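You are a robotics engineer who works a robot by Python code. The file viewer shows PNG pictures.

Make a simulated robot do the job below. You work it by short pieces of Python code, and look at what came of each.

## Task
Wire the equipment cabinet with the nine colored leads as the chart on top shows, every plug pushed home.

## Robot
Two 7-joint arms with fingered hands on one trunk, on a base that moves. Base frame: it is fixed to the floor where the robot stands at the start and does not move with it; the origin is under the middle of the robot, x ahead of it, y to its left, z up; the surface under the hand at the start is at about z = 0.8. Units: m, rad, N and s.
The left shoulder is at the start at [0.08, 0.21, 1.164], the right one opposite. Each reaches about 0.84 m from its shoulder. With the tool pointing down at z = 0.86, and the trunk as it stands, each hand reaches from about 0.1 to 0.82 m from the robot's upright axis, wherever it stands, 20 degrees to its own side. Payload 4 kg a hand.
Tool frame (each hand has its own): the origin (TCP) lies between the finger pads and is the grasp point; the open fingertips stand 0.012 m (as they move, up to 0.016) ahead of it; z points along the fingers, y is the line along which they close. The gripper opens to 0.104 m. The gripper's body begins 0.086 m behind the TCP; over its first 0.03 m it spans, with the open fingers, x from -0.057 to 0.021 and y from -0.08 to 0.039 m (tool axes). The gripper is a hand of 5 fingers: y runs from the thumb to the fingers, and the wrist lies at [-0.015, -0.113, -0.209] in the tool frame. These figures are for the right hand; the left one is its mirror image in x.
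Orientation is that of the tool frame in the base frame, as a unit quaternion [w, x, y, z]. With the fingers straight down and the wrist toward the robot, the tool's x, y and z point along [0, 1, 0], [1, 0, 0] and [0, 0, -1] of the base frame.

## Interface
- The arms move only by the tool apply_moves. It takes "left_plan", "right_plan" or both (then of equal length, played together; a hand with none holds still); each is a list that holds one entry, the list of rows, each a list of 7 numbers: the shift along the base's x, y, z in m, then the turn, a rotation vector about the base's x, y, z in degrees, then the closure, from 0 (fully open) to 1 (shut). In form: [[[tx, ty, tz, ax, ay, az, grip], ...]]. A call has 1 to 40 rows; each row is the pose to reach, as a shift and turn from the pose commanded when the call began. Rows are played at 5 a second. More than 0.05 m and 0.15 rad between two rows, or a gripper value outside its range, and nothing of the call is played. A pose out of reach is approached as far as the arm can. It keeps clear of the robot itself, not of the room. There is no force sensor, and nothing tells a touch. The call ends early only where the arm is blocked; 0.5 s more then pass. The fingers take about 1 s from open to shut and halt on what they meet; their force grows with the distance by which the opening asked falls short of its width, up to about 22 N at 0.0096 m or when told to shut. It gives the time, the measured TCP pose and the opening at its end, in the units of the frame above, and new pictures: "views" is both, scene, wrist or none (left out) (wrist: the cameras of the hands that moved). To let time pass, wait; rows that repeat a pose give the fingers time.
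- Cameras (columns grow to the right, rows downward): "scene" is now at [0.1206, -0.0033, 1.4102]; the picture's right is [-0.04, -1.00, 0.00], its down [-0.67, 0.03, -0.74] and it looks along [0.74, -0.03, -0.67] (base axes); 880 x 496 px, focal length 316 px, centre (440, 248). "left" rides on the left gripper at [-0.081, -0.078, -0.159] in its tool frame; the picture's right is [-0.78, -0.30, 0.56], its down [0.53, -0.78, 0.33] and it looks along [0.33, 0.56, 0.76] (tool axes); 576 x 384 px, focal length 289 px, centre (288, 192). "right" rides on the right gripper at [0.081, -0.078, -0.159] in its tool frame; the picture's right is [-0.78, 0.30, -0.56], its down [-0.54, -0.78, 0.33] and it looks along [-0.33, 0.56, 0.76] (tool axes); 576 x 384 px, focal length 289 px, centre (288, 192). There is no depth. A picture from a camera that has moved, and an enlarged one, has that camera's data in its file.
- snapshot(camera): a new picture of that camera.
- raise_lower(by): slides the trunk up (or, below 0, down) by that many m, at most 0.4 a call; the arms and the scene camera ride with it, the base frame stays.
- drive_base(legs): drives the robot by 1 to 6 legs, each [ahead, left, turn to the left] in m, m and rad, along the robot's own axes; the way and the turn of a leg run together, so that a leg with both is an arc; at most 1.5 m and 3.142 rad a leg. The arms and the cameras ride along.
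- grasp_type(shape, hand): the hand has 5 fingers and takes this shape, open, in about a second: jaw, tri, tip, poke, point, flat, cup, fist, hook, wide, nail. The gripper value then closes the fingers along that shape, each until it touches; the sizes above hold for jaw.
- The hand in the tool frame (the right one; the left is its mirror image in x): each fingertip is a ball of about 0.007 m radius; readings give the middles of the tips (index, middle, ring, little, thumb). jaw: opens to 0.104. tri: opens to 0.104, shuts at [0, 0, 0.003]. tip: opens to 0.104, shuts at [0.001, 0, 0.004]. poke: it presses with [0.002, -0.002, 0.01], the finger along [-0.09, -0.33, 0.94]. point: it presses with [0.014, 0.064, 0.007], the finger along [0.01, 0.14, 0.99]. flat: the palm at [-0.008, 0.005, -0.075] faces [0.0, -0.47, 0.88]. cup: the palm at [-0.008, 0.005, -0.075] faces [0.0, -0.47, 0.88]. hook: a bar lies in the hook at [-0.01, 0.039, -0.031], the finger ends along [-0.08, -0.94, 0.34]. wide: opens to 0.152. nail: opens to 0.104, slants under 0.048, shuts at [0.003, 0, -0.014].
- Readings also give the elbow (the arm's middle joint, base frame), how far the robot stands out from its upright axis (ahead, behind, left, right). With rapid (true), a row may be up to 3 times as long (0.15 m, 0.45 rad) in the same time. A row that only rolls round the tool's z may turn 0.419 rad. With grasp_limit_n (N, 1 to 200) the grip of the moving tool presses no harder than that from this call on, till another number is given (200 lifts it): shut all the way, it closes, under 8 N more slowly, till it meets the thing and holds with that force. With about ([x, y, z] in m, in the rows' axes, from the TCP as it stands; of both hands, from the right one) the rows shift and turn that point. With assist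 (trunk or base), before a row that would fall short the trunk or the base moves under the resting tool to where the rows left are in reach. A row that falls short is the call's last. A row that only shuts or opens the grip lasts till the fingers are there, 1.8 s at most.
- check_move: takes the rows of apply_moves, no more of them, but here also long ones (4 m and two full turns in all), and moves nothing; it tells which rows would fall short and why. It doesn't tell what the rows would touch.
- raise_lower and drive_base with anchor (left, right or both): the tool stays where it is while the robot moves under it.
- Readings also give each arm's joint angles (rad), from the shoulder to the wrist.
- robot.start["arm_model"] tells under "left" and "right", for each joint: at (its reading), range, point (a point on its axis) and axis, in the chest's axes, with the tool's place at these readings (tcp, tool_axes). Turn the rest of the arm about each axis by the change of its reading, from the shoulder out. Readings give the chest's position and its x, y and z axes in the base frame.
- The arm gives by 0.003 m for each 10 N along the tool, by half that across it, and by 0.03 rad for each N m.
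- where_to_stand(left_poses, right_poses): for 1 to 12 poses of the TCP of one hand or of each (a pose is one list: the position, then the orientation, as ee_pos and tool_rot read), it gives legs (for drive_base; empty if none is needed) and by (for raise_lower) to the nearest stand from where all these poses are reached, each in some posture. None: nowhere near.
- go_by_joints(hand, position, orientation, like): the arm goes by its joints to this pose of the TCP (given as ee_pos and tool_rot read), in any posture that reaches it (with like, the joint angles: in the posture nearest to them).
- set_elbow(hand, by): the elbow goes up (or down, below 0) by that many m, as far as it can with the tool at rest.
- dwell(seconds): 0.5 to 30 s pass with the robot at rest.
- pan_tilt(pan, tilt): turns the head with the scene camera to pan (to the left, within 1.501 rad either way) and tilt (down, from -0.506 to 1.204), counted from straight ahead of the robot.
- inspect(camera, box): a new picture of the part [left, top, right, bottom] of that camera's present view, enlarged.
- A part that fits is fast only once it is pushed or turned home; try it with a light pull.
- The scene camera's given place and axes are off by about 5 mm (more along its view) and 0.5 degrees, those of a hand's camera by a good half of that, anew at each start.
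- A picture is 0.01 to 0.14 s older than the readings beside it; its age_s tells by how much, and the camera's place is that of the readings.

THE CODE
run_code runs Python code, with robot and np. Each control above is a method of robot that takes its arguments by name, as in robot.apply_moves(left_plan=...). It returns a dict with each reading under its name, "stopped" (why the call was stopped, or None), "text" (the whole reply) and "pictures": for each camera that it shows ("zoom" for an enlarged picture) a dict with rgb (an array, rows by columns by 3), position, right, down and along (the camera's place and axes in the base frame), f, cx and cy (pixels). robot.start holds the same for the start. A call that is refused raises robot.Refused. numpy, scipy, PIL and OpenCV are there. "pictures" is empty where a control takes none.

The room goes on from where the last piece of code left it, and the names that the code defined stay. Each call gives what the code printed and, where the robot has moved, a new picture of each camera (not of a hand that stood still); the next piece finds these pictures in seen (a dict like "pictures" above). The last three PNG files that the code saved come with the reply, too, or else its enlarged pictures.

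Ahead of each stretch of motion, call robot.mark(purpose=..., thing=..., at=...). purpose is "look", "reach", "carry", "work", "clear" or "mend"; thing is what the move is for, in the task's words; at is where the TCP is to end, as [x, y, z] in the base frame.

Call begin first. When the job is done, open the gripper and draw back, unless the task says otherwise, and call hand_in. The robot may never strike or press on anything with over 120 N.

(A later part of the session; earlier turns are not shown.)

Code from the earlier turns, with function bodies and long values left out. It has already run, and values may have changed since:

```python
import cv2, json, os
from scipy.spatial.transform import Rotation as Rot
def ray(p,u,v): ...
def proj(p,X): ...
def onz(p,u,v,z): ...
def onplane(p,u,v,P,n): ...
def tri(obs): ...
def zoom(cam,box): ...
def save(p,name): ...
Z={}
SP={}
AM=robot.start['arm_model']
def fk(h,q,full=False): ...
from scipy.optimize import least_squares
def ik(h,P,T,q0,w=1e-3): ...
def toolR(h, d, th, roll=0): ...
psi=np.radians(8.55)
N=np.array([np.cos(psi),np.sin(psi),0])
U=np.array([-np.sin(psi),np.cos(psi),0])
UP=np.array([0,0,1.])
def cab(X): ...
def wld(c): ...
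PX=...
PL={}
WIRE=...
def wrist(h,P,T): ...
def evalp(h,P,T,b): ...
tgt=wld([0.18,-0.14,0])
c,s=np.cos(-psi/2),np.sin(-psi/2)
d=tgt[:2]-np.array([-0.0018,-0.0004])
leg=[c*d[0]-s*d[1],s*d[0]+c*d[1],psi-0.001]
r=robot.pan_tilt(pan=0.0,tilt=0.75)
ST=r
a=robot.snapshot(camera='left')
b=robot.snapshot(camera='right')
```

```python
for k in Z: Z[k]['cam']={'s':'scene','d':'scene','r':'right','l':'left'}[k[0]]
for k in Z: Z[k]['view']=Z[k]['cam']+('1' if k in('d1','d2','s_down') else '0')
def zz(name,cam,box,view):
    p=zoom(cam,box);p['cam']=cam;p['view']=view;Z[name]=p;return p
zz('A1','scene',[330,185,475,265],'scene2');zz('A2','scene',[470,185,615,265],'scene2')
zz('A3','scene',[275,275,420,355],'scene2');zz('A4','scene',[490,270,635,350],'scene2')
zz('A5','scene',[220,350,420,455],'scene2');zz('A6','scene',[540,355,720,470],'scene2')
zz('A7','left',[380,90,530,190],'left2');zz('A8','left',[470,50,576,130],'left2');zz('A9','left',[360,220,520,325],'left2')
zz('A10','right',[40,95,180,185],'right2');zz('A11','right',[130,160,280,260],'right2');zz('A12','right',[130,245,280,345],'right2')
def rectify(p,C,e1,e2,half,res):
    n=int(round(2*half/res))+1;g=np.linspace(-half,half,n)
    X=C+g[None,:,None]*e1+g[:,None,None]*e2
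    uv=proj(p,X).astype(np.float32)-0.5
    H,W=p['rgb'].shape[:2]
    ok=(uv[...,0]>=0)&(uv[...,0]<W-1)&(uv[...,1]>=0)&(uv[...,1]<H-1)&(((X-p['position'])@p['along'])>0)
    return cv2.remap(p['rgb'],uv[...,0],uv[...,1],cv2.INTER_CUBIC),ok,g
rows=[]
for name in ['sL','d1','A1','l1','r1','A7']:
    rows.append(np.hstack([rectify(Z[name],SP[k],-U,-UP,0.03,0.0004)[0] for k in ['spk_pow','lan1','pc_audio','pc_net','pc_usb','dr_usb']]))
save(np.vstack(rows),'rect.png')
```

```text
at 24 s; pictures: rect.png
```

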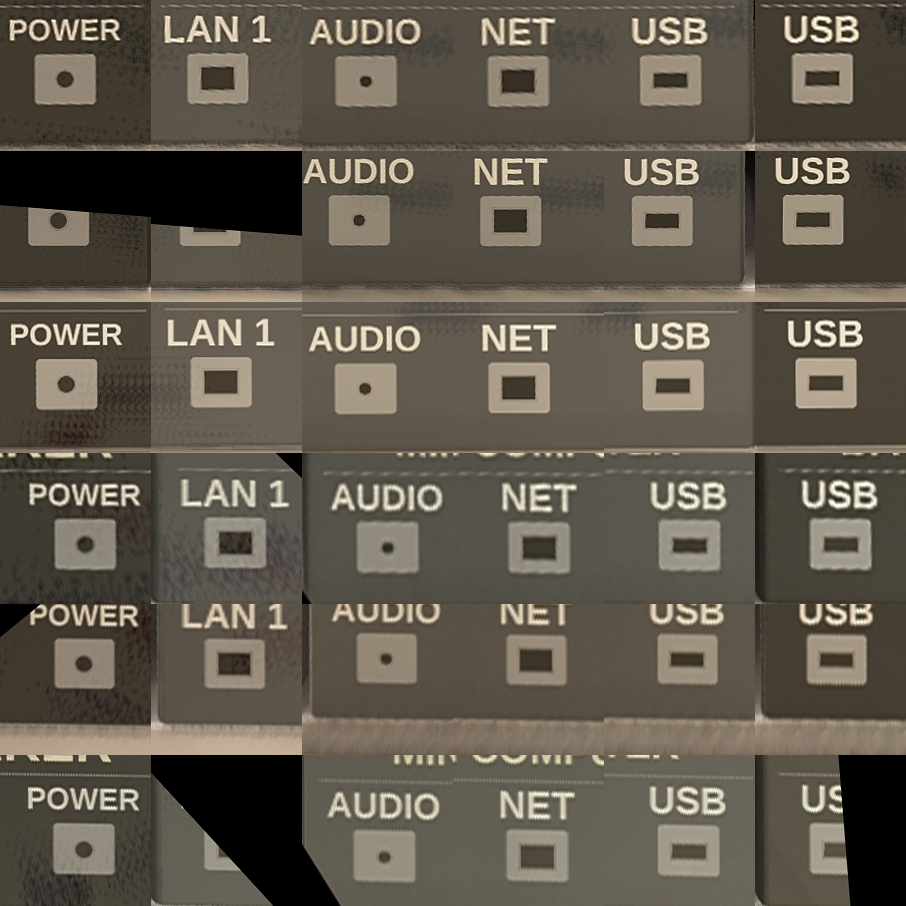

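```python
def find_socket(p,C,half=0.026,res=0.00025):
    im,ok,g=rectify(p,C,-U,-UP,half,res)
    gr=im.astype(np.float32).mean(2)
    w,h=int(round(0.0244/res))|1,int(round(0.0204/res))|1;m=8
    T=np.zeros((h+2*m,w+2*m),np.float32);T[m:-m,m:-m]=1
    M=np.ones_like(T);M[m+10:-m-10,m+10:-m-10]=0
    T=cv2.GaussianBlur(T,(0,0),1.5)
    R=cv2.matchTemplate(gr,T,cv2.TM_CCOEFF_NORMED,mask=M);R[~np.isfinite(R)]=0
    j,i=np.unravel_index(R.argmax(),R.shape)
    if not(0<i<R.shape[1]-1 and 0<j<R.shape[0]-1) or not ok[j:j+T.shape[0],i:i+T.shape[1]].all(): return None
    dx=0.5*(R[j,i-1]-R[j,i+1])/(R[j,i-1]-2*R[j,i]+R[j,i+1]);dy=0.5*(R[j-1,i]-R[j+1,i])/(R[j-1,i]-2*R[j,i]+R[j+1,i])
    a=-half+res*(i+dx+(T.shape[1]-1)/2);b=-half+res*(j+dy+(T.shape[0]-1)/2)
    return proj(p,C-a*U-b*UP),float(R[j,i]),(a,b)
OBS=[] # (picture, point id, uv, sigma px)
def add_sockets(p,thr=0.85,verbose=True,pc=None):
    out=[]
    for k,C in SP.items():
        r=find_socket(pc or p,C)
        if r and r[1]>thr:
            OBS.append((p,k,r[0],0.00025*p['f']/np.linalg.norm(C-p['position'])));out.append((k,round(r[1],2),round(r[2][0]*1e3,1),round(r[2][1]*1e3,1)))
    if verbose: print(p.get('view'),out)
for n in ['sL','sR','d1','d2','r1','r2','l1','A1','A2','A7','A8','A10','A11']: add_sockets(Z[n])
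```

```text
scene0 [('spk_audio', 0.88, np.float64(-1.4), np.float64(1.7)), ('spk_pow', 0.94, np.float64(-4.1), np.float64(1.5)), ('lan1', 0.92, np.float64(-3.5), np.float64(1.2)), ('lan2', 0.96, np.float64(-0.5), np.float64(0.1)), ('wan', 0.95, np.float64(-0.4), np.float64(-0.2)), ('pc_audio', 0.95, np.float64(-4.6), np.float64(2.3)), ('pc_net', 0.95, np.float64(-4.0), np.float64(2.3)), ('pc_usb', 0.94, np.float64(-3.5), np.float64(1.9)), ('dr_usb', 0.93, np.float64(-3.2), np.float64(1.2)), ('dr_net', 0.93, np.float64(-2.9), np.float64(2.0))]
scene0 [('lan2', 0.95, np.float64(-0.5), np.float64(0.1)), ('wan', 0.95, np.float64(-0.4), np.float64(-0.2)), ('rt_pow', 0.95, np.float64(-1.0), np.float64(0.1)), ('md_net', 0.96, np.float64(-1.3), np.float64(-0.1)), ('md_pow', 0.94, np.float64(-1.5), np.float64(0.1)), ('dr_usb', 0.93, np.float64(-3.3), np.float64(1.2)), ('dr_net', 0.93, np.float64(-2.9), np.float64(2.0)), ('dr_pow', 0.94, np.float64(-2.3), np.float64(0.2)), ('v5', 0.97, np.float64(-0.5), np.float64(-0.2)), ('v9', 0.96, np.float64(-0.8), np.float64(-0.1)), ('v12', 0.95, np.float64(-1.1), np.float64(-0.1)), ('v19', 0.95, np.float64(-1.4), np.float64(0.2))]
scene1 [('pc_audio', 0.92, np.float64(-7.3), np.float64(-2.4)), ('pc_net', 0.91, np.float64(-7.1), np.float64(-2.2)), ('pc_usb', 0.91, np.float64(-6.9), np.float64(-2.3)), ('dr_usb', 0.9, np.float64(-6.9), np.float64(-2.7))]
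scene1 [('dr_pow', 0.91, np.float64(-6.6), np.float64(-3.2)), ('v5', 0.94, np.float64(-5.3), np.float64(-4.4)), ('v9', 0.94, np.float64(-5.9), np.float64(-4.0)), ('v12', 0.93, np.float64(-6.5), np.float64(-3.5)), ('v19', 0.93, np.float64(-7.1), np.float64(-3.0))]
right0 [('spk_pow', 0.91, np.float64(3.6), np.float64(-6.4)), ('lan1', 0.91, np.float64(3.3), np.float64(-6.2)), ('pc_audio', 0.92, np.float64(3.8), np.float64(-8.5)), ('pc_net', 0.93, np.float64(3.3), np.float64(-7.8)), ('pc_usb', 0.92, np.float64(3.3), np.float64(-8.2)), ('dr_usb', 0.93, np.float64(2.5), np.float64(-8.0))]
right0 [('wan', 0.98, np.float64(1.1), np.float64(2.2)), ('rt_pow', 0.97, np.float64(1.6), np.float64(1.1)), ('md_net', 0.97, np.float64(1.9), np.float64(2.4)), ('md_pow', 0.98, np.float64(2.4), np.float64(0.7)), ('dr_net', 0.93, np.float64(2.0), np.float64(-6.4)), ('dr_pow', 0.95, np.float64(1.7), np.float64(-6.4)), ('v5', 0.98, np.float64(1.2), np.float64(2.7)), ('v9', 0.98, np.float64(1.7), np.float64(1.8)), ('v12', 0.97, np.float64(1.8), np.float64(0.4)), ('v19', 0.97, np.float64(1.9), np.float64(2.0))]
left0 [('spk_pow', 0.96, np.float64(3.9), np.float64(6.3)), ('lan1', 0.95, np.float64(3.5), np.float64(5.7)), ('pc_audio', 0.97, np.float64(4.1), np.float64(7.5)), ('pc_net', 0.97, np.float64(4.3), np.float64(7.6)), ('pc_usb', 0.97, np.float64(4.0), np.float64(6.7)), ('dr_usb', 0.97, np.float64(4.1), np.float64(6.2)), ('dr_net', 0.97, np.float64(4.2), np.float64(7.3))]
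scene2 [('spk_pow', 0.95, np.float64(-3.6), np.float64(2.7)), ('lan1', 0.94, np.float64(-2.1), np.float64(2.0)), ('lan2', 0.96, np.float64(-1.7), np.float64(4.1)), ('pc_audio', 0.97, np.float64(-4.7), np.float64(4.5)), ('pc_net', 0.96, np.float64(-3.7), np.float64(4.1)), ('pc_usb', 0.95, np.float64(-2.5), np.float64(3.1)), ('dr_usb', 0.95, np.float64(-1.8), np.float64(2.3)), ('dr_net', 0.94, np.float64(-1.2), np.float64(2.6))]
scene2 [('wan', 0.97, np.float64(-0.4), np.float64(3.1)), ('rt_pow', 0.96, np.float64(0.0), np.float64(2.6)), ('md_net', 0.97, np.float64(0.5), np.float64(2.2)), ('md_pow', 0.96, np.float64(1.0), np.float64(1.2)), ('dr_pow', 0.95, np.float64(-0.4), np.float64(1.2)), ('v5', 0.97, np.float64(0.6), np.float64(3.7)), ('v9', 0.98, np.float64(1.0), np.float64(2.9)), ('v12', 0.96, np.float64(1.1), np.float64(2.0)), ('v19', 0.97, np.float64(1.1), np.float64(2.4))]
left2 [('spk_pow', 0.96, np.float64(3.4), np.float64(7.3)), ('pc_audio', 0.97, np.float64(2.8), np.float64(10.2)), ('pc_net', 0.97, np.float64(3.6), np.float64(10.1)), ('pc_usb', 0.97, np.float64(3.7), np.float64(8.0))]
left2 [('lan1', 0.94, np.float64(3.4), np.float64(5.9)), ('dr_usb', 0.96, np.float64(4.1), np.float64(7.4))]
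right2 [('dr_usb', 0.89, np.float64(3.3), np.float64(-8.8)), ('dr_net', 0.9, np.float64(2.7), np.float64(-7.3))]
right2 [('rt_pow', 0.96, np.float64(-0.0), np.float64(12.3)), ('md_pow', 0.96, np.float64(3.4), np.float64(7.1)), ('dr_pow', 0.93, np.float64(1.8), np.float64(-5.7)), ('v12', 0.97, np.float64(2.9), np.float64(10.5)), ('v19', 0.95, np.float64(4.1), np.float64(13.2))]
at 24 s; pictures: none, as the robot has not moved
```

```python
def plug_mask(im,col):
    hsv=cv2.cvtColor(im,cv2.COLOR_RGB2HSV).astype(int);H,S_,V=hsv[...,0]*2,hsv[...,1],hsv[...,2]
    if col=='red': return ((H<14)|(H>340))&(S_>120)
    if col=='orange': return (H>10)&(H<34)&(S_>140)
    if col=='yellow': return (H>38)&(H<62)&(S_>130)
    if col=='green': return (H>80)&(H<160)&(S_>70)
    if col=='blue': return (H>195)&(H<250)&(S_>70)
    if col=='purple': return (H>255)&(H<315)&(S_>60)
    if col=='pink': return ((H<12)|(H>325))&(S_>50)&(S_<170)&(V>110)
    if col=='black': return V<95
    if col=='gray': return (S_<45)&(V<175)
def find_plug(p,k,X,d,half=0.04,res=0.0002):
    e1=np.cos(d)*N+np.sin(d)*U;e2=np.cross(e1,UP)
    im,ok,g=rectify(p,X,e1,e2,half,res)
    m=(plug_mask(im,k)&ok).astype(np.uint8)
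    m=cv2.morphologyEx(m,cv2.MORPH_CLOSE,np.ones((7,7),np.uint8))
    m=cv2.morphologyEx(m,cv2.MORPH_OPEN,np.ones((49,5),np.uint8))
    n,lab,st,ce=cv2.connectedComponentsWithStats(m)
    if n<2: return None
    i=1+np.argmin(np.linalg.norm(ce[1:]-len(g)/2,axis=1)+1e5*(st[1:,4]<3000))
    if st[i,4]<3000 or (cv2.dilate((lab==i).astype(np.uint8),np.ones((9,9),np.uint8)).astype(bool)&~ok).any(): return None
    c=-half+res*ce[i];vis=im.copy();cs,_=cv2.findContours((lab==i).astype(np.uint8),0,1);cv2.drawContours(vis,cs,-1,(0,255,255),1)
    return proj(p,X+c[0]*e1+c[1]*e2),st[i,2]*res,st[i,3]*res,vis
PO=[];vs=[]
for n in ['sa','sb','r3','r4','r5','l2','l3','d2','A3','A4','A5','A6','A9','A12']:
    for (k,h),(c,d) in PL.items():
        if k in('gray',): continue
        r=find_plug(Z[n],k,wld(c),d)
        if r:
            PO.append((Z[n],k+'_'+h,r[0],0.0006*Z[n]['f']/np.linalg.norm(wld(c)-Z[n]['position'])));v=cv2.resize(r[3][100:300,50:350],(150,100));cv2.putText(v,'%s %d'%(n,len(PO)-1),(2,12),0,0.4,(0,0,0));vs.append(v)
while len(vs)%8: vs.append(vs[0]*0)
save(np.vstack([np.hstack(vs[i:i+8]) for i in range(0,len(vs),8)]),'plugs.png')
```

```text
at 24 s; pictures: plugs.png
```

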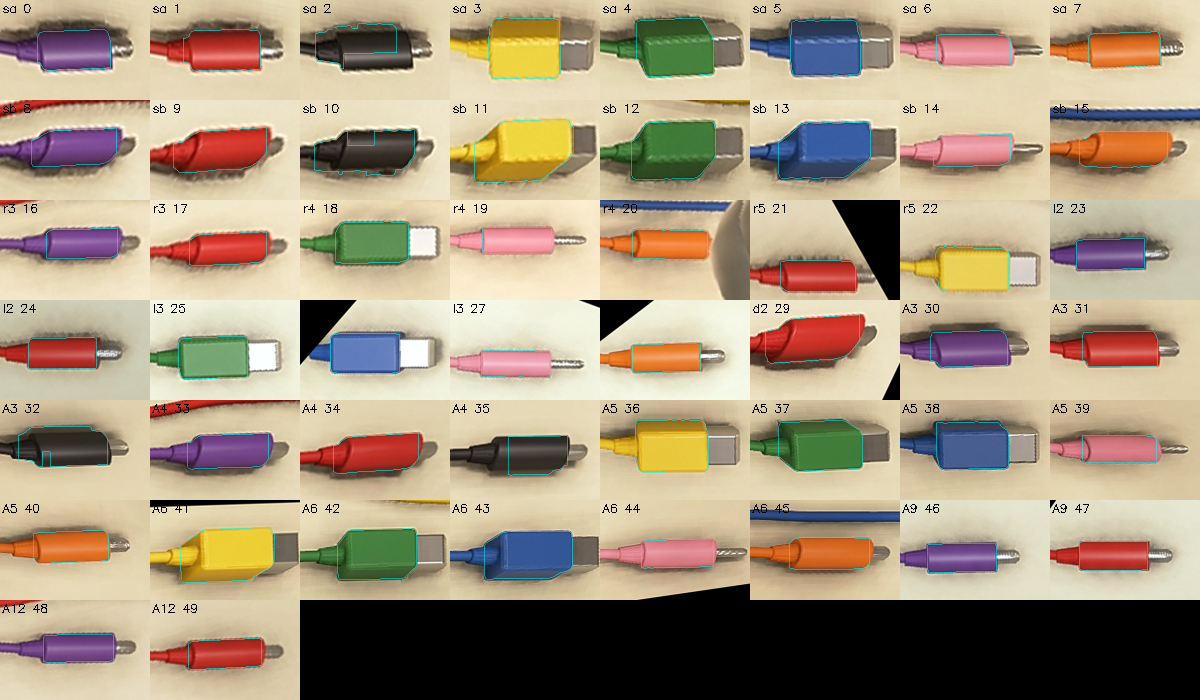

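```python
OBS+= [o for o in PO if not o[1].startswith('black')]
CAL={c:np.zeros(6) for c in('scene','left','right')};VN={}
def corr(p,cal=None,vn=None):
    cal=CAL[p['cam']] if cal is None else cal
    vn=VN.get(p.get('view'),np.zeros(6)) if vn is None else vn
    e=cal+vn
    R=np.stack([p['right'],p['down'],p['along']],1);u,_,vt=np.linalg.svd(R);R=u@vt
    R2=R@Rot.from_rotvec(e[3:]).as_matrix()
    q=dict(p);q['position']=np.array(p['position'])+R@e[:3];q['right'],q['down'],q['along']=R2.T
    return q
from scipy.sparse import lil_matrix
PTS={k:v.copy() for k,v in SP.items()};PTS.update({k+'_'+h:wld(c) for (k,h),(c,d) in PL.items()})
LOW=['pc_audio','pc_net','pc_usb','dr_usb','dr_net','dr_pow','v5','v9','v12','v19'];UPP=[k for k in SP if k not in LOW]
def BA(sv=(0.0004,0.0015),verbose=True,struct=True):
    global CAB
    views=sorted({o[0]['view'] for o in OBS});ids=sorted({o[1] for o in OBS});cams=list(CAL)
    groups={}
    for p,k,uv,s in OBS: groups.setdefault(id(p),[p,[],[],[]]);g=groups[id(p)];g[1].append(ids.index(k));g[2].append(uv);g[3].append(s)
    x0=np.r_[np.concatenate([CAL[c] for c in cams]),np.concatenate([VN.get(v,np.zeros(6)) for v in views]),np.concatenate([PTS[k] for k in ids]),psi,0.888,0.843,0.956,0.805]
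    nv=len(views);pc=np.r_[[.004,.004,.007],[.006]*3,[.0025]*3,[.0035]*3,[.0025]*3,[.0035]*3]
    def f(x):
        cal=x[:18].reshape(3,6);vn=x[18:18+6*nv].reshape(-1,6);P=x[18+6*nv:-5].reshape(-1,3);a,n0,zl,zu,zp=x[-5:]
        res=[]
        for p,ii,uv,s in groups.values():
            q=corr(p,cal[cams.index(p['cam'])],vn[views.index(p['view'])])
            res.append(((proj(q,P[ii])-np.array(uv))/np.array(s)[:,None]).ravel())
        res.append(x[:18]/pc);res.append((vn/np.r_[[sv[0]]*3,[sv[1]]*3]).ravel())
        st=[]
        for i,k in enumerate(ids):
            if k in SP:
                st+=[(P[i]@np.array([np.cos(a),np.sin(a),0])-n0)/(0.0003 if struct else 1),(P[i,2]-(zl if k in LOW else zu))/(0.0003 if struct else 1)]
            elif k.endswith(('_left','_right')): st.append((P[i,2]-zp)/0.001)
        res.append(np.array(st));return np.concatenate(res)
    s=least_squares(f,x0,x_scale=0.001,loss='soft_l1',f_scale=2.0);x=s.x
    for i,c in enumerate(cams): CAL[c]=x[6*i:6*i+6]
    for i,v in enumerate(views): VN[v]=x[18+6*i:24+6*i]
    for i,k in enumerate(ids): PTS[k]=x[18+6*nv+3*i:21+6*nv+3*i]
    CAB=x[-5:];cov=np.linalg.inv(s.jac.T@s.jac);sd=np.sqrt(np.diag(cov))
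    if verbose:
        print('rms',np.sqrt(np.mean(s.fun**2)),'n',len(s.fun),'cab',np.degrees(CAB[0]),CAB[1:],'sd',sd[-5:])
        for i,c in enumerate(cams): print(c,CAL[c]*1e3,sd[6*i:6*i+6]*1e3)
        for v in views: print(v,(VN[v]*1e3).round(1))
BA(struct=False)
for k in SP: print(k,cab(PTS[k]))
```

```text
rms 0.2669243732376673 n 370 cab 7.905016799694309 [0.8837 0.8442 0.9601 0.8067] sd [1.3786 0.3882 0.3162 0.3603 0.0023]
scene [-0.3158  0.3459  6.8415  1.2865  3.6946  8.7843] [1.9045 1.4487 1.7393 1.7781 1.8104 1.7555]
left [-0.4357  0.235  -1.0983  2.1311 -3.4279 -0.1268] [1.6693 1.5442 1.5857 2.0272 2.3842 1.9804]
right [-1.6213  2.7031  1.0643  0.2472 -2.4502 -3.2599] [1.7894 1.7751 1.6451 2.1261 2.0204 2.0022]
left0 [-0.1  0.1 -0.1  0.5 -0.8  0.7]
left2 [ 0.1 -0.   0.1 -0.1  0.2 -0.7]
right0 [-0.   0.1  0.2 -0.7  0.  -0.9]
right2 [-0.  -0.1 -0.1  0.8 -0.4  0.3]
scene0 [-0.1 -0.1  0.1 -0.  -0.  -0. ]
scene1 [ 0.   0.1 -0.1  0.3  0.5  0.4]
scene2 [ 0.1  0.1  0.1 -0.2 -0.2  0.1]
spk_audio [0.8843 0.0644 0.9597]
spk_pow [ 0.8838 -0.0106  0.9596]
lan1 [ 0.8827 -0.1036  0.9598]
lan2 [ 0.882  -0.1686  0.96  ]
wan [ 0.8812 -0.2336  0.9601]
rt_pow [ 0.8805 -0.2986  0.9602]
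md_net [ 0.8794 -0.3984  0.9604]
md_pow [ 0.8783 -0.4833  0.9606]
pc_audio [0.8845 0.0684 0.8434]
pc_net [0.8837 0.0017 0.8437]
pc_usb [ 0.883  -0.065   0.8438]
dr_usb [ 0.882  -0.1419  0.844 ]
dr_net [ 0.8814 -0.2053  0.8441]
dr_pow [ 0.8807 -0.2685  0.8442]
v5 [ 0.8799 -0.3386  0.8443]
v9 [ 0.8793 -0.3936  0.8445]
v12 [ 0.8786 -0.4485  0.8447]
v19 [ 0.878  -0.5034  0.8448]
at 24 s; pictures: none, as the robot has not moved
```

```python
BA()
def setframe():
    global psi,N,U
    psi=CAB[0];N=np.array([np.cos(psi),np.sin(psi),0]);U=np.array([-np.sin(psi),np.cos(psi),0])
    for k in SP: SP[k]=PTS[k].copy()
PLW={k:(wld(c),d+psi) for k,(c,d) in PL.items()}
setframe()
for k in SP: print(k,cab(SP[k]))
for k in PTS:
    if k not in SP: print(k,cab(PTS[k]))
# plug close views, rectified at plug height
vs=[]
for n,h in(('A3','left'),('A9','left'),('A4','right'),('A12','right')):
    X,d=PLW['gray',h];e1=np.array([np.cos(d),np.sin(d),0])
    im,ok,g=rectify(corr(Z[n]),np.r_[X[:2],0.808],e1,np.cross(e1,UP),0.03,0.00015)
    for t in np.arange(-0.03,0.031,0.005):
        i=int(round((t+0.03)/0.00015));cv2.line(im,(i,0),(i,8 if abs(t)>1e-6 else 400),(255,0,0));cv2.line(im,(0,i),(8 if abs(t)>1e-6 else 400,i),(255,0,0))
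    vs.append(im)
save(np.vstack([np.hstack(vs[:2]),np.hstack(vs[2:])]),'g.png')
a=zoom('scene',[120,30,250,170]);a=zoom('scene',[570,0,700,120])
```

```text
rms 0.28131522459380937 n 370 cab 7.94066623199908 [0.8841 0.8442 0.9602 0.8067] sd [0.0021 0.002  0.0023 0.002  0.0023]
scene [-0.2949  0.265   6.992   1.7059  2.5333  9.6563] [1.8993 1.4408 1.736  1.662  1.6299 1.6418]
left [-0.5232  0.12   -1.283   2.2542 -4.9796  0.3365] [1.6159 1.5298 1.5781 1.8754 1.875  1.8902]
right [-1.7423  2.7657  1.1077  1.2629 -2.9525 -2.5247] [1.7865 1.7605 1.649  1.8819 1.679  1.8606]
left0 [-0.1  0.1 -0.1  0.4 -0.9  0.9]
left2 [ 0.1 -0.1  0.1 -0.   0.1 -0.8]
right0 [-0.1  0.1  0.2 -0.8 -0.1 -0.7]
right2 [ 0.  -0.1 -0.1  1.  -0.4  0.3]
scene0 [-0.1 -0.1  0.  -0.2  0.   0.1]
scene1 [-0.   0.  -0.1  0.3  0.2  0.2]
scene2 [ 0.1  0.1  0.1 -0.  -0.   0.1]
spk_audio [0.8841 0.0744 0.9602]
spk_pow [ 0.8841 -0.0005  0.9601]
lan1 [ 0.8841 -0.0935  0.9601]
lan2 [ 0.8841 -0.1586  0.9602]
wan [ 0.8841 -0.2236  0.9602]
rt_pow [ 0.8841 -0.2885  0.9602]
md_net [ 0.8841 -0.3885  0.9602]
md_pow [ 0.8841 -0.4734  0.9602]
pc_audio [0.8841 0.0786 0.8441]
pc_net [0.8841 0.0119 0.8442]
pc_usb [ 0.8841 -0.0548  0.8442]
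dr_usb [ 0.884  -0.1317  0.8442]
dr_net [ 0.8841 -0.1951  0.8442]
dr_pow [ 0.8841 -0.2584  0.8442]
v5 [ 0.8841 -0.3285  0.8442]
v9 [ 0.8841 -0.3835  0.8442]
v12 [ 0.8841 -0.4385  0.8442]
v19 [ 0.8841 -0.4935  0.8442]
gray_left [0.7876 0.2195 0.807 ]
gray_right [ 0.7953 -0.3543  0.807 ]
purple_left [0.7533 0.123  0.8066]
purple_right [ 0.7553 -0.4446  0.8066]
red_left [0.719  0.034  0.8071]
red_right [ 0.7933 -0.533   0.8063]
black_left [0.6694 0.155  0.807 ]
black_right [ 0.6737 -0.4224  0.807 ]
yellow_left [ 0.6008 -0.0633  0.8069]
yellow_right [ 0.6003 -0.6362  0.8066]
green_left [0.5669 0.1909 0.8069]
green_right [ 0.5681 -0.3817  0.8068]
blue_left [0.5396 0.0015 0.8078]
blue_right [ 0.4966 -0.5694  0.8067]
pink_left [0.5135 0.2144 0.8063]
pink_right [ 0.4422 -0.3528  0.8064]
orange_left [0.4685 0.08   0.8065]
orange_right [ 0.4847 -0.4866  0.8065]
at 26 s; pictures: g.png
```

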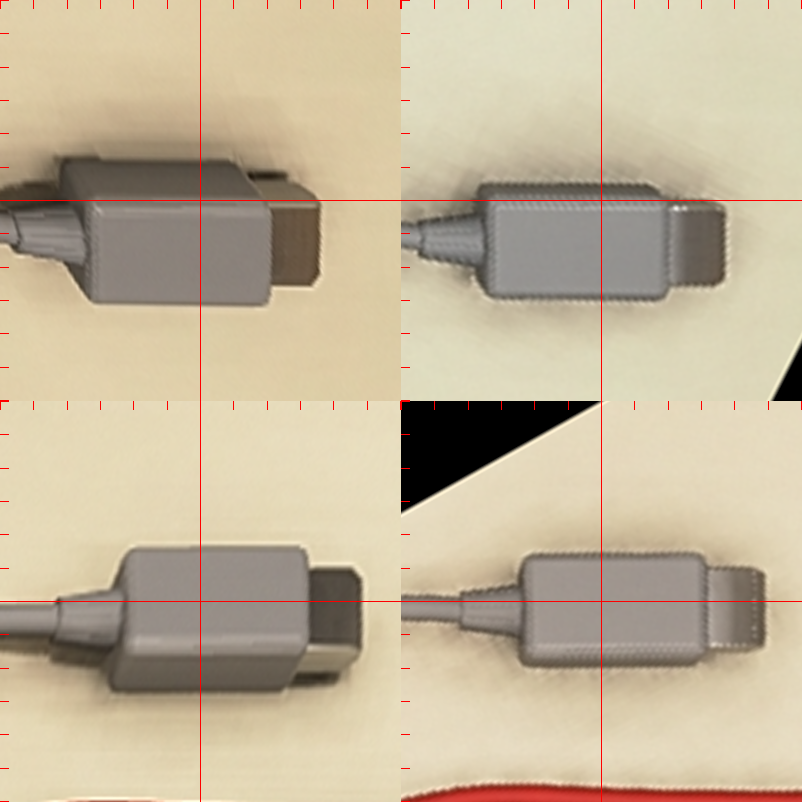

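```python
hl=zz('hl','scene',[120,30,250,170],'scene2');hr=zz('hr','scene',[570,0,700,120],'scene2')
print(os.listdir('.')[:8])
```

```text
['now.json', '.link', 'rect.png', '.new', 'g.png', 'plugs.png', '.mark', '.shown']
at 29 s; pictures: 051_zoom.png, 052_zoom.png
```

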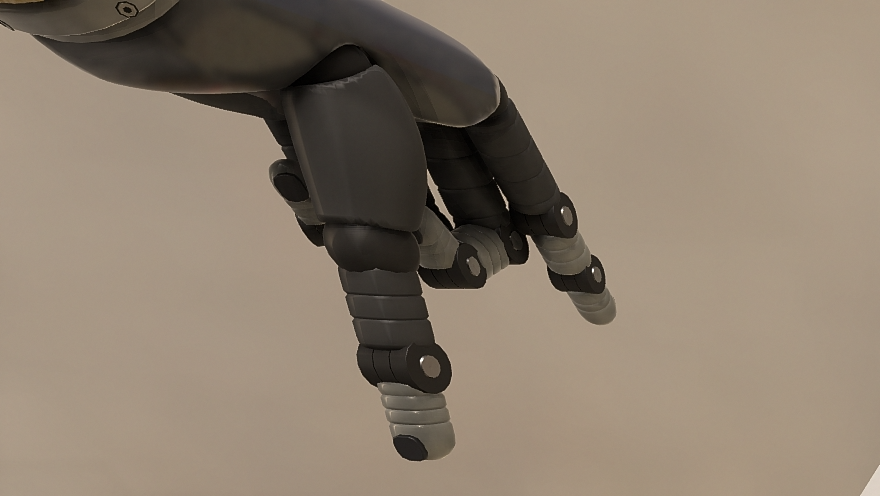

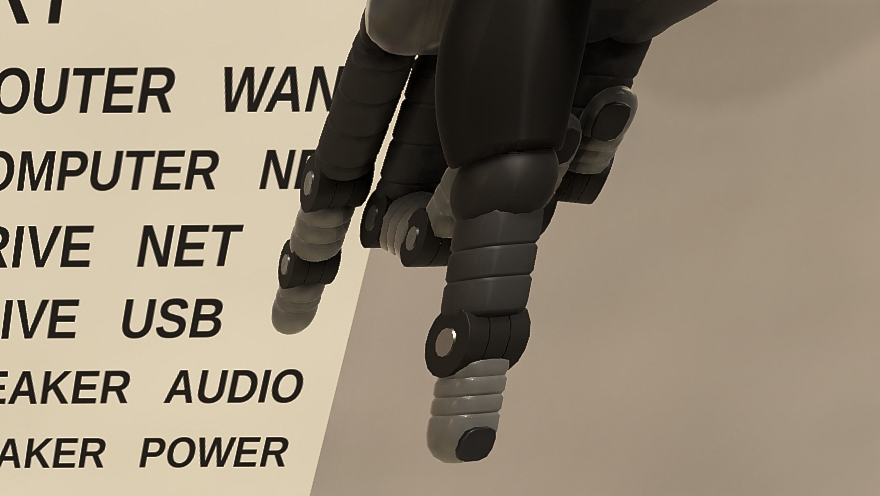

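```python
vs=[]
for n,uu in(('sL',0.03),('l1',0.03),('A7',0.03)):
    im,ok,g=rectify(corr(Z[n]),wld([0.8841,uu,0.93]),-U,-UP,0.17,0.0005)
    im=im[:,190:490].copy()
    for z in np.arange(0.78,1.1,0.01):
        i=int(round((0.93-z+0.17)/0.0005));cv2.line(im,(0,i),(10,i),(255,0,0));cv2.putText(im,'%.2f'%z,(12,i+4),0,0.35,(255,0,0))
    vs.append(im);print(cab(corr(Z[n])['position']))
save(np.hstack(vs),'g.png')
```

```text
[ 0.1241 -0.0205  1.4054]
[0.4797 0.1562 1.3947]
[0.6296 0.0867 1.3953]
at 29 s; pictures: g.png
```

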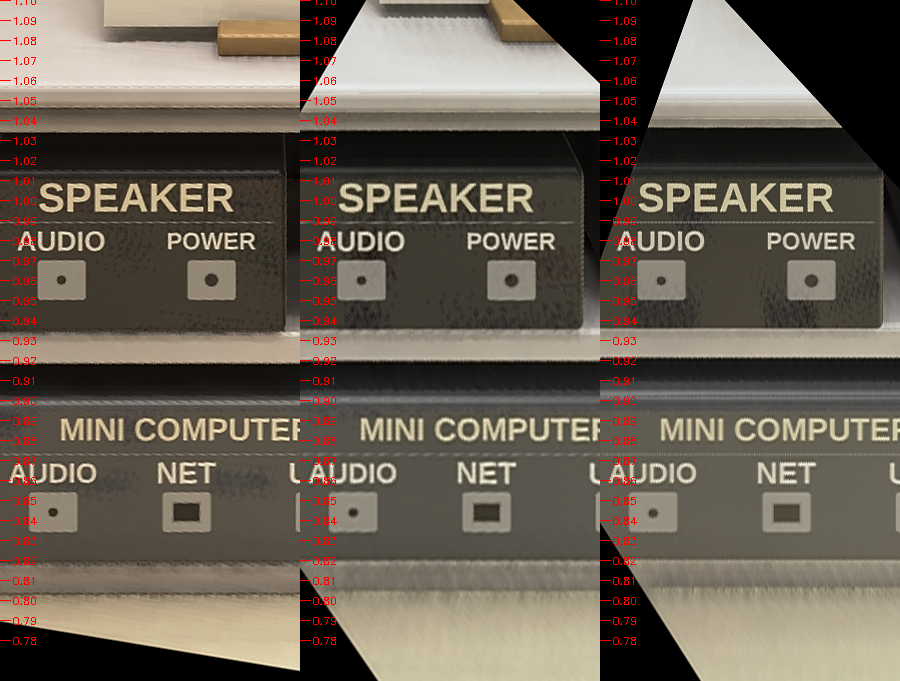

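```python
from scipy.interpolate import PchipInterpolator
HS=('left','right');TH=45.
def q2R(q): return Rot.from_quat([q[1],q[2],q[3],q[0]]).as_matrix()
def meas(h): return np.array(ST[h+'_ee_pos']),q2R(ST[h+'_tool_rot'])
CMD={h:[*meas(h),0.0] for h in HS}
def sync(hs=HS):
    for h in hs: CMD[h][0],CMD[h][1]=meas(h)
def Tof(h,d,th=None,roll=0): return toolR(h,d,TH if th is None else th,roll)
PINCH=np.array([0,0,0.003])
def pose(h,X,T,g): return (np.array(X)-T@PINCH,T,g)   # X: pinch point
def plan(keys,v=0.04,w=0.12,minrows=1):
    hs=[h for h in HS if any(h in k for k in keys)]
    K={h:[np.r_[0,0,0,0,0,0,CMD[h][2]]] for h in hs};dur=[]
    for k in keys:
        n=k.get('n',minrows)
        for h in hs:
            if h in k:
                P,T,g=k[h];row=np.r_[P-CMD[h][0],Rot.from_matrix(T@CMD[h][1].T).as_rotvec(),K[h][-1][6] if g is None else g]
            else: row=K[h][-1].copy()
            a=(Rot.from_rotvec(row[3:6])*Rot.from_rotvec(K[h][-1][3:6]).inv()).magnitude()
            n=max(n,np.linalg.norm(row[:3]-K[h][-1][:3])/k.get('v',v),a/w);K[h].append(row)
        dur.append(n)
    t=np.r_[0,np.cumsum(dur)];n=int(np.ceil(t[-1]-1e-6))
    while True:
        ts=np.linspace(0,t[-1],n+1);R={h:PchipInterpolator(t,np.array(K[h]))(ts) for h in hs}
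        ok=all(np.linalg.norm(np.diff(R[h][:,:3],axis=0),axis=1).max()<0.049 and (Rot.from_rotvec(R[h][1:,3:6])*Rot.from_rotvec(R[h][:-1,3:6]).inv()).magnitude().max()<0.147 for h in hs)
        if ok: break
        n+=1
    out={}
    for h in hs:
        r=R[h][1:].copy();r[:,3:6]=np.degrees(r[:,3:6]);r[:,6]=np.clip(r[:,6],0,1);out[h+'_plan']=[r.round(6).tolist()]
    return out
def status(hs=HS):
    for h in hs:
        P,T=meas(h);e=Rot.from_matrix(T@CMD[h][1].T).as_rotvec()
        ft=np.array(ST[h+'_fingertips'])
        print(h,'pinch',cab(P+T@PINCH),'err mm',(cab(P-CMD[h][0])*1e3).round(1),'deg',np.degrees(cab(e)).round(2),'w',ST[h+'_grip_width'],'idx',ft[0],'th',ft[4],'q',ST[h+'_joint angles'])
def go(keys,check=False,v=0.04,w=0.12,**kw):
    global ST
    pl=plan(keys,v,w)
    if check:
        r=robot.check_move(**pl);print(len(list(pl.values())[0][0]),'rows',r['text']);return r
    r=robot.apply_moves(**pl,**kw);ST=r
    for k,rows in pl.items():
        h=k[:-5];row=np.array(rows[0][-1])
        CMD[h]=[CMD[h][0]+row[:3],Rot.from_rotvec(np.radians(row[3:6])).as_matrix()@CMD[h][1],row[6]]
    if r['stopped']: print('STOPPED',r['stopped']);print(r['text'])
    else:
        extra=[l for l in r['text'].split('\n') if not l.startswith(('clock','left_','right_','trunk','robot x','stands','chest','head'))]
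        if extra: print(extra)
    status([k[:-5] for k in pl]);return r
G={}
for h,(a,b) in zip(HS,((-0.0035,0.006),(0.002,0.001))):
    X,d=PLW['gray',h];e1=np.array([np.cos(d),np.sin(d),0]);X=X+a*e1+b*np.cross(e1,UP);X[2]=0.805;PLW['gray',h]=(X,d);print(cab(X),np.degrees(d-psi))
    G[h]=pose(h,X-0.003*e1+0.045*UP,Tof(h,d),0.66)
keys=[G]
go(keys,check=True)
```

```text
[0.7937 0.216  0.805 ] 90.65806322297578
[ 0.7943 -0.3563  0.805 ] -90.19092137942961
11 rows every row is in reach
left fingertips at the last pose, as now bent (base frame): [[0.811, 0.328, 0.85], [0.756, 0.29, 0.892], [0.752, 0.295, 0.909], [0.75, 0.298, 0.921], [0.696, 0.31, 0.851]]
right fingertips at the last pose, as now bent (base frame): [[0.89, -0.232, 0.851], [0.825, -0.212, 0.892], [0.823, -0.218, 0.909], [0.821, -0.222, 0.923], [0.773, -0.247, 0.851]]
at 31 s; pictures: scene
```

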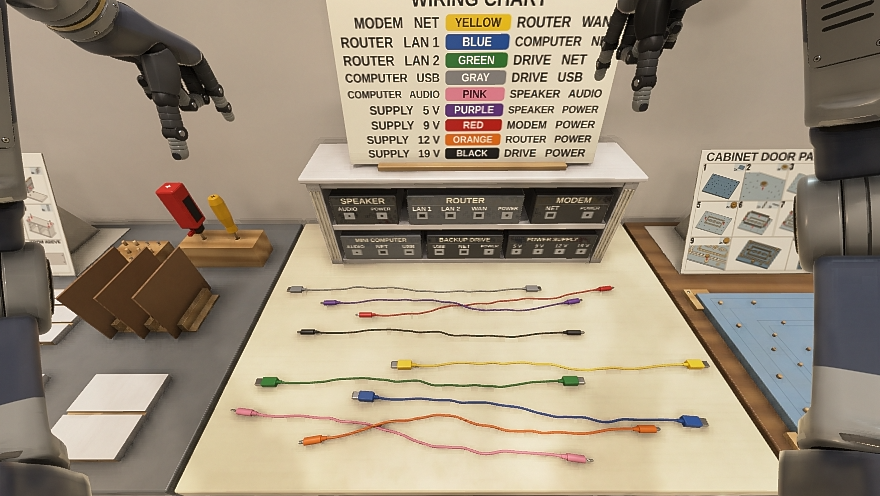

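```python
robot.mark(purpose='reach',thing='gray lead',at=G['left'][0].tolist())
r=go(keys,v=0.035)
print(ST['left_elbow'],ST['right_elbow'],ST['chest position'])
```

```text
["left joints allow a turn about the tool's z of: [1.92, -1.571]", "right joints allow a turn about the tool's z of: [1.396, -1.92]"]
left pinch [0.7925 0.2132 0.8494] err mm [-1.2  0.2 -0.6] deg [-0.15  0.12  0.05] w 0.0361 idx [-0.0009  0.0255  0.0044] th [ 0.0002 -0.0264  0.0031] q [0.696, 1.213, -1.679, 1.325, 0.253, -1.354, 0.621]
right pinch [ 0.7931 -0.3544  0.8503] err mm [-1.2 -1.1  0.3] deg [ 0.46  0.16 -0.28] w 0.0331 idx [0.0018 0.0242 0.0045] th [-0.0003 -0.0265  0.0023] q [0.349, 1.323, -1.794, 1.248, 0.443, -1.525, 0.866]
[0.416, 0.332, 1.0622] [0.5881, -0.3867, 1.0951] [0.1977, -0.1104, 1.1649]
at 36 s; pictures: scene, right, left
```

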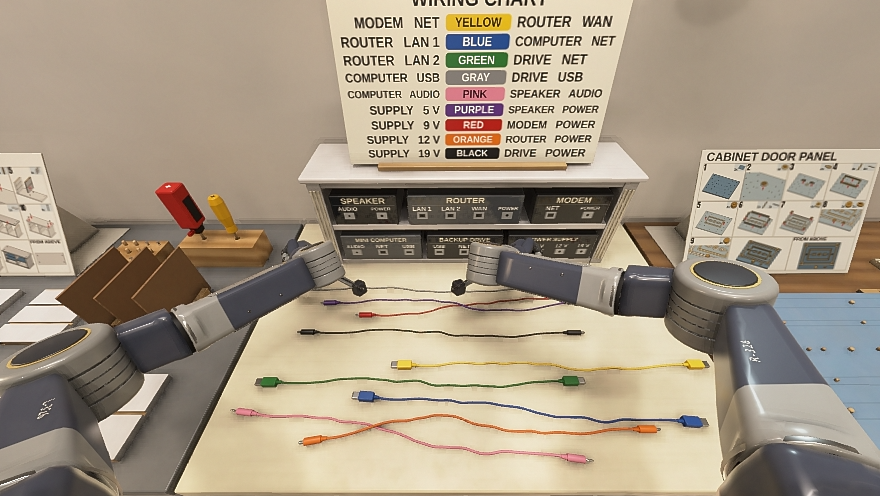

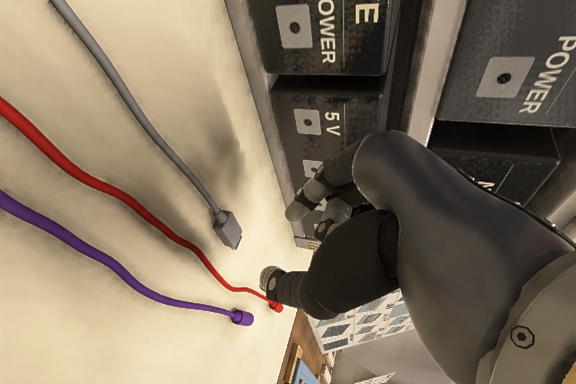

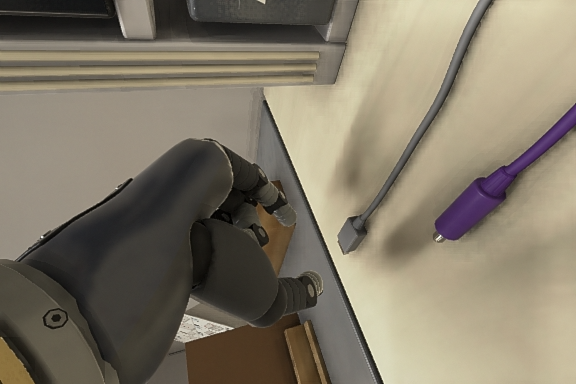

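```python
VC=[2]
def newview(): VC[0]+=1
def look(cam,X,half,name=None):
    # zoom around world point X, half-width in m
    p=dict(robot.snapshot(camera=cam)['pictures'][cam]);p['cam']=cam;p['view']=cam+str(VC[0])
    q=corr(p);uv=proj(q,X);H,W=p['rgb'].shape[:2]
    hh=max(half*p['f']/((X-q['position'])@q['along']),H/12);hw=hh*W/H
    hh=min(hh,H/2);hw=min(hw,W/2)
    u=np.clip(uv[0],hw,W-hw);v=np.clip(uv[1],hh,H-hh)
    z=zoom(cam,[round(u-hw),round(v-hh),round(u+hw),round(v+hh)]);z['cam']=cam;z['view']=p['view']
    if name: Z[name]=z
    return z
KIND={'gray':'usb','yellow':'net','green':'net','blue':'net','pink':'audio','purple':'dc','red':'dc','black':'dc','orange':'dc'}
DIM={'usb':dict(L=0.027,w=0.015,h=0.008,tl=0.009,tw=0.012,th=0.0045),'net':dict(L=0.027,w=0.015,h=0.012,tl=0.012,tw=0.0117,th=0.008),
'dc':dict(L=0.027,w=0.011,tl=0.0095,tw=0.0055),'audio':dict(L=0.027,w=0.0095,tl=0.014,tw=0.0035)}
def Rplug(yaw,pitch=0,roll=0): return Rot.from_euler('ZYX',[yaw,-pitch,roll]).as_matrix()
def model_lines(kind):
    D=DIM[kind];L=D['L']/2;out=[]
    if 'h' in D:
        for x0,x1,w,h in((-L,L,D['w'],D['h']),(L,L+D['tl'],D['tw'],D['th'])):
            c=np.array([[1,1],[1,-1],[-1,-1],[-1,1],[1,1]])*[w/2,h/2]
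            for x in(x0,x1): out.append(np.c_[np.full(5,x),c])
            for y,z in c[:4]: out.append(np.array([[x0,y,z],[x1,y,z]]))
    else:
        a=np.linspace(0,2*np.pi,25)
        for x0,x1,w in((-L,L,D['w']),(L,L+D['tl'],D['tw'])):
            for x in(x0,x1): out.append(np.c_[np.full(25,x),w/2*np.cos(a),w/2*np.sin(a)])
    out.append(np.array([[-L-0.012,0,0],[-L,0,0]]))
    return out
def draw(im,q,lines,col=(0,255,255),sc=1):
    for l in lines:
        uv=(proj(q,l)*sc-0.5)*16
        if np.abs(uv).max()<1e6: cv2.polylines(im,[uv.round().astype(np.int32)],False,col,1,cv2.LINE_AA,4)
    return im
def plug_lines(kind,X,R): return [X+l@R.T for l in model_lines(kind)]
def tip_marks(im,q,h,sc=1):
    P,T=meas(h)
    for i in(0,4):
        X=P+T@np.array(ST[h+'_fingertips'][i]);uv=proj(q,X)*sc;r=0.007*sc*q['f']/((X-q['position'])@q['along'])
        cv2.circle(im,tuple(((uv-.5)*16).round().astype(int)),int(r*16),(255,0,255),1,cv2.LINE_AA,4)
newview()
add_sockets(zz('B1','right',[230,0,380,145],'right3'));add_sockets(zz('B2','right',[440,30,576,130],'right3'))
vs=[]
for h in HS:
    X,d=PLW['gray',h];z=look(h,X+0.02*UP,0.04,'g'+h);q=corr(z);im=z['rgb'].copy()
    draw(im,q,plug_lines('usb',X,Rplug(d)));tip_marks(im,q,h);vs.append(im)
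save(np.hstack(vs),'g.png')
```

```text
right3 [('v5', 0.87, np.float64(-4.3), np.float64(-2.2))]
right3 [('rt_pow', 0.85, np.float64(-3.8), np.float64(-0.7))]
at 36 s; pictures: g.png
```

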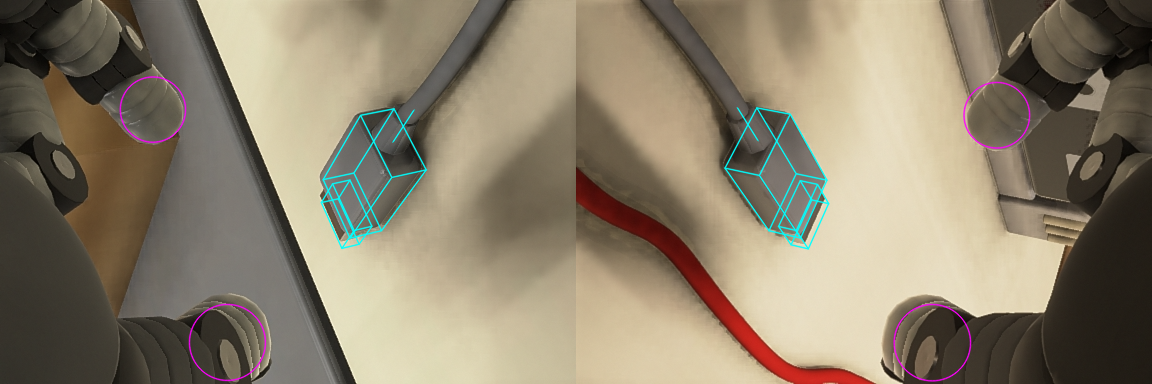

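```python
def comp(h,tp):
    # compensate the standing position error of the arm
    P,T=meas(h);return (tp[0]-(P-CMD[h][0]),tp[1],tp[2])
G={}
for h in HS:
    X,d=PLW['gray',h];e1=np.array([np.cos(d),np.sin(d),0]);Y=X-0.004*e1;Y[2]=0.8085
    G[h]=comp(h,pose(h,Y,Tof(h,d),0.72))
robot.mark(purpose='reach',thing='gray lead',at=G['left'][0].tolist())
r=go([dict(G,n=4)]);newview()
vs=[]
for h in HS:
    X,d=PLW['gray',h];z=look(h,X,0.025);q=corr(z);im=z['rgb'].copy()
    draw(im,q,plug_lines('usb',X,Rplug(d)));tip_marks(im,q,h);vs.append(im)
save(np.hstack(vs),'g.png')
```

```text
["left joints allow a turn about the tool's z of: [1.745, -1.396]", "right joints allow a turn about the tool's z of: [1.222, -1.745]"]
left pinch [0.7943 0.2113 0.8099] err mm [-0.6 -0.5  0.8] deg [-0.15  0.12  0.05] w 0.0296 idx [-0.0004  0.0225  0.0041] th [-0.0001 -0.0221  0.0036] q [0.665, 1.152, -1.724, 1.234, 0.201, -1.286, 0.681]
right pinch [ 0.7946 -0.3506  0.8091] err mm [-1.   0.6  0.9] deg [ 0.37 -0.05 -0.19] w 0.0265 idx [-0.0004  0.0209  0.0034] th [-0.0009 -0.0206  0.003 ] q [0.307, 1.251, -1.84, 1.154, 0.405, -1.461, 0.918]
at 37 s; pictures: scene, right, left, g.png
```

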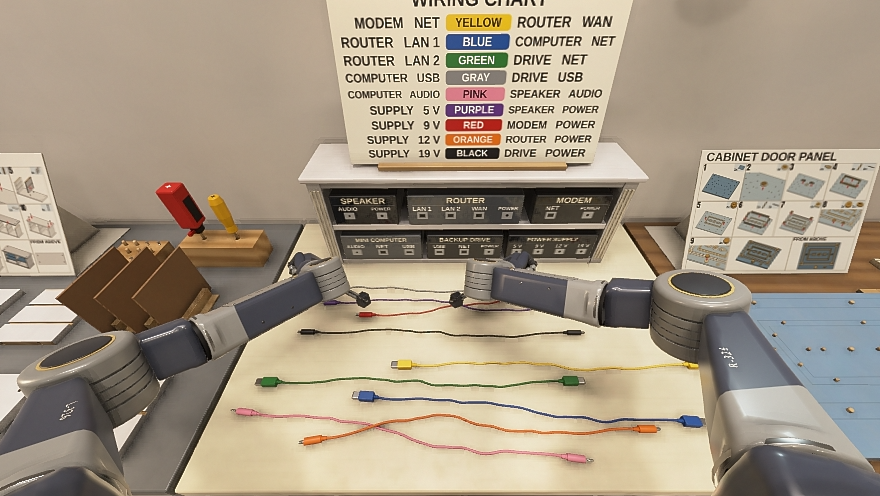

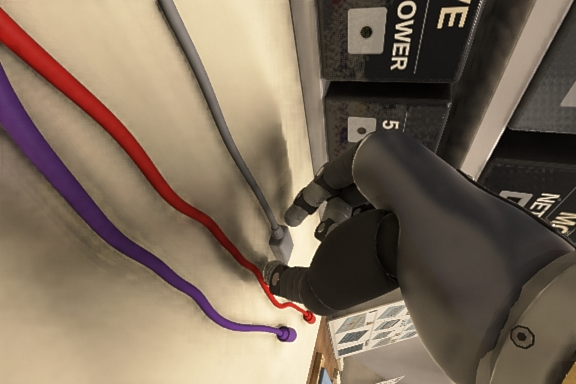

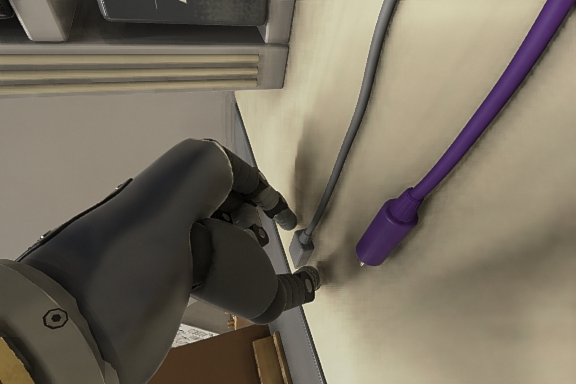

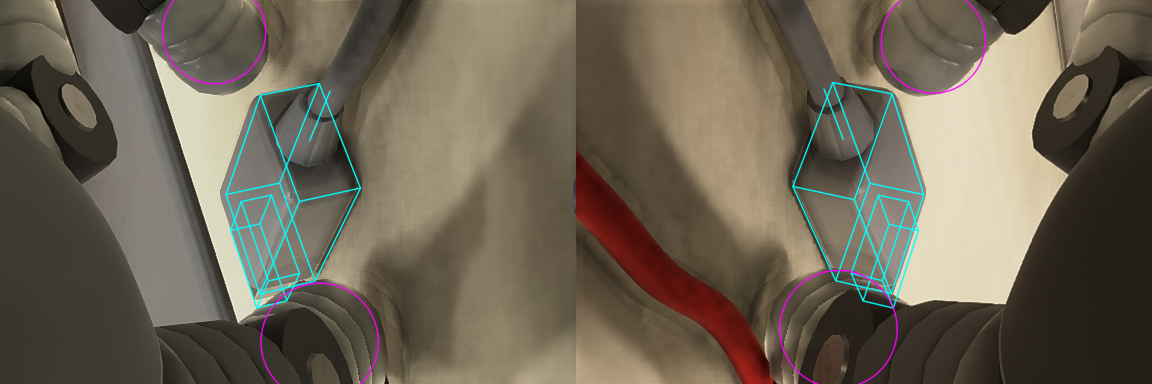

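```python
def rel(h,d=(0,0,0),g=None): return (CMD[h][0]+wld(np.array(d,float)),CMD[h][1],g)
robot.mark(purpose='reach',thing='gray lead',at=CMD['left'][0].tolist())
r=go([{'left':rel('left',(0,0,-0.002)),'right':rel('right',(0,0,-0.0015))},{'left':rel('left',(0,0,-0.002),1.0),'right':rel('right',(0,0,-0.0015),1.0)}]);newview()
vs=[]
for h in HS:
    X,d=PLW['gray',h];z=look(h,X,0.025);q=corr(z);im=z['rgb'].copy()
    draw(im,q,plug_lines('usb',X,Rplug(d)));tip_marks(im,q,h);vs.append(im)
save(np.hstack(vs),'g.png')
```

```text
["left joints allow a turn about the tool's z of: [1.745, -1.396]", "right joints allow a turn about the tool's z of: [1.222, -1.745]"]
left pinch [0.7946 0.2108 0.8094] err mm [-0.2 -1.   2.3] deg [-0.06 -0.08 -0.12] w 0.0156 idx [-0.0001  0.017   0.0047] th [-0.0002 -0.0168  0.0028] q [0.665, 1.15, -1.724, 1.232, 0.194, -1.281, 0.682]
right pinch [ 0.7964 -0.3493  0.8081] err mm [0.8 2.  1.4] deg [ 0.24 -0.3  -0.17] w 0.0154 idx [0.0003 0.0188 0.0056] th [-0.0015 -0.0162  0.0032] q [0.302, 1.25, -1.84, 1.147, 0.4, -1.457, 0.92]
at 38 s; pictures: scene, right, left, g.png
```

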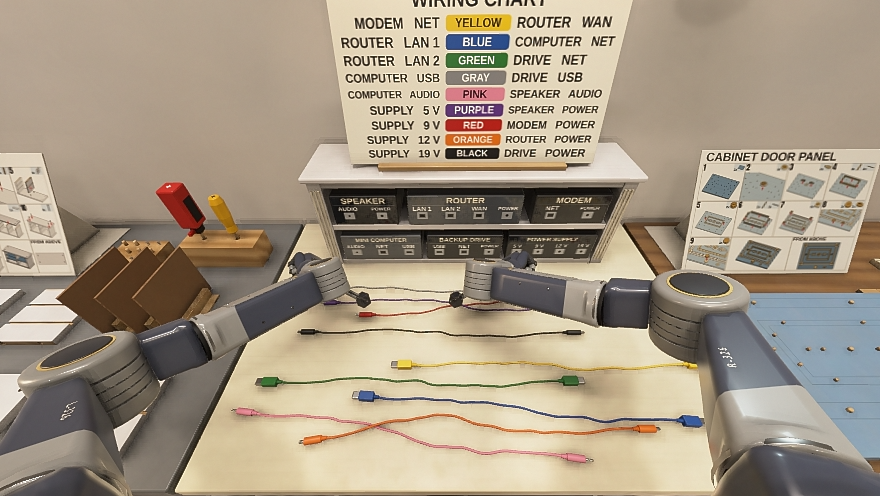

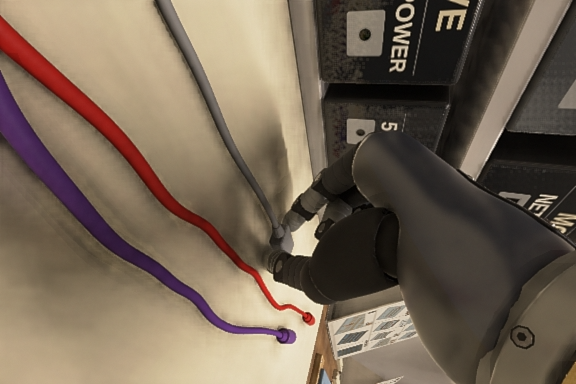

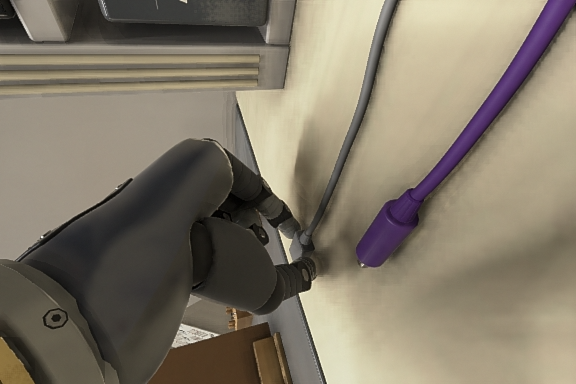

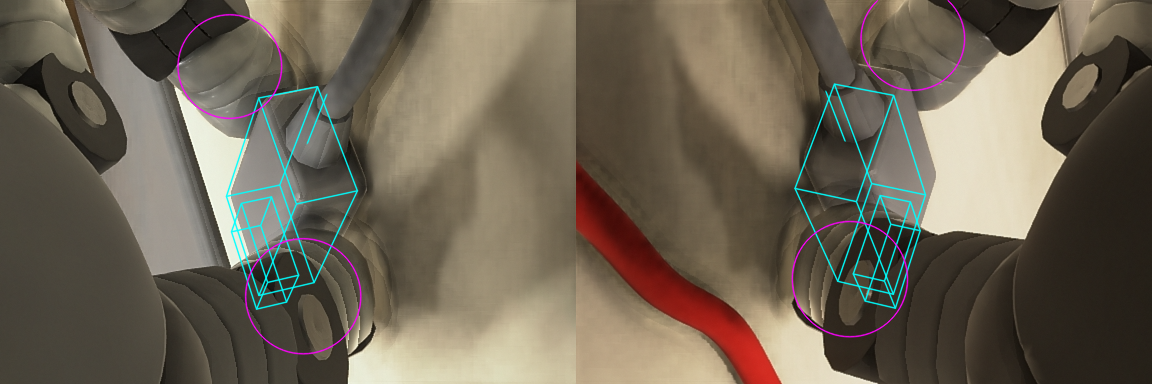

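```python
def cp(h,c,yaw=0,g=None,th=None,roll=0): return pose(h,wld(np.array(c,float)),Tof(h,psi+np.radians(yaw),th,roll),g)
keys=[{'left':cp('left',(0.794,0.200,0.84),88),'right':cp('right',(0.795,-0.345,0.84),-88),'n':2.5},
{'left':cp('left',(0.805,0.07,0.875),42),'right':cp('right',(0.80,-0.32,0.88),-42)},
{'left':cp('left',(0.832,-0.0548,0.8482),0),'right':cp('right',(0.815,-0.29,0.875),0)}]
r=robot.check_move(**plan(keys));print(r['text'].split('\n')[0])
robot.mark(purpose='carry',thing='gray lead',at=keys[-1]['left'][0].tolist())
r=go(keys);newview()
X=meas('left')[0]
a=look('left',X,0.025);b=look('right',X+0.015*N,0.04);c=look('scene',X,0.05)
```

```text
every row is in reach
["left joints allow a turn about the tool's z of: [0.175, -4.538]", "right joints allow a turn about the tool's z of: [6.283, -4.189]"]
left pinch [ 0.8302 -0.0556  0.8458] err mm [-1.8 -0.8 -2.4] deg [ 0.01 -0.01  0.13] w 0.0124 idx [-0.0013  0.0117  0.004 ] th [ 0.0009 -0.0138  0.0036] q [0.442, 1.655, -2.318, 1.274, 0.866, 0.14, -0.052]
right pinch [ 0.8125 -0.2867  0.8758] err mm [-2.5  3.3  0.8] deg [0.07 0.2  0.03] w 0.0093 idx [0.0018 0.0131 0.005 ] th [ 0.0012 -0.0113  0.0028] q [0.67, 1.742, -2.292, 1.401, 0.548, 0.223, 0.197]
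at 43 s; pictures: scene, right, left, 078_zoom.png, 080_zoom.png, 082_zoom.png
```

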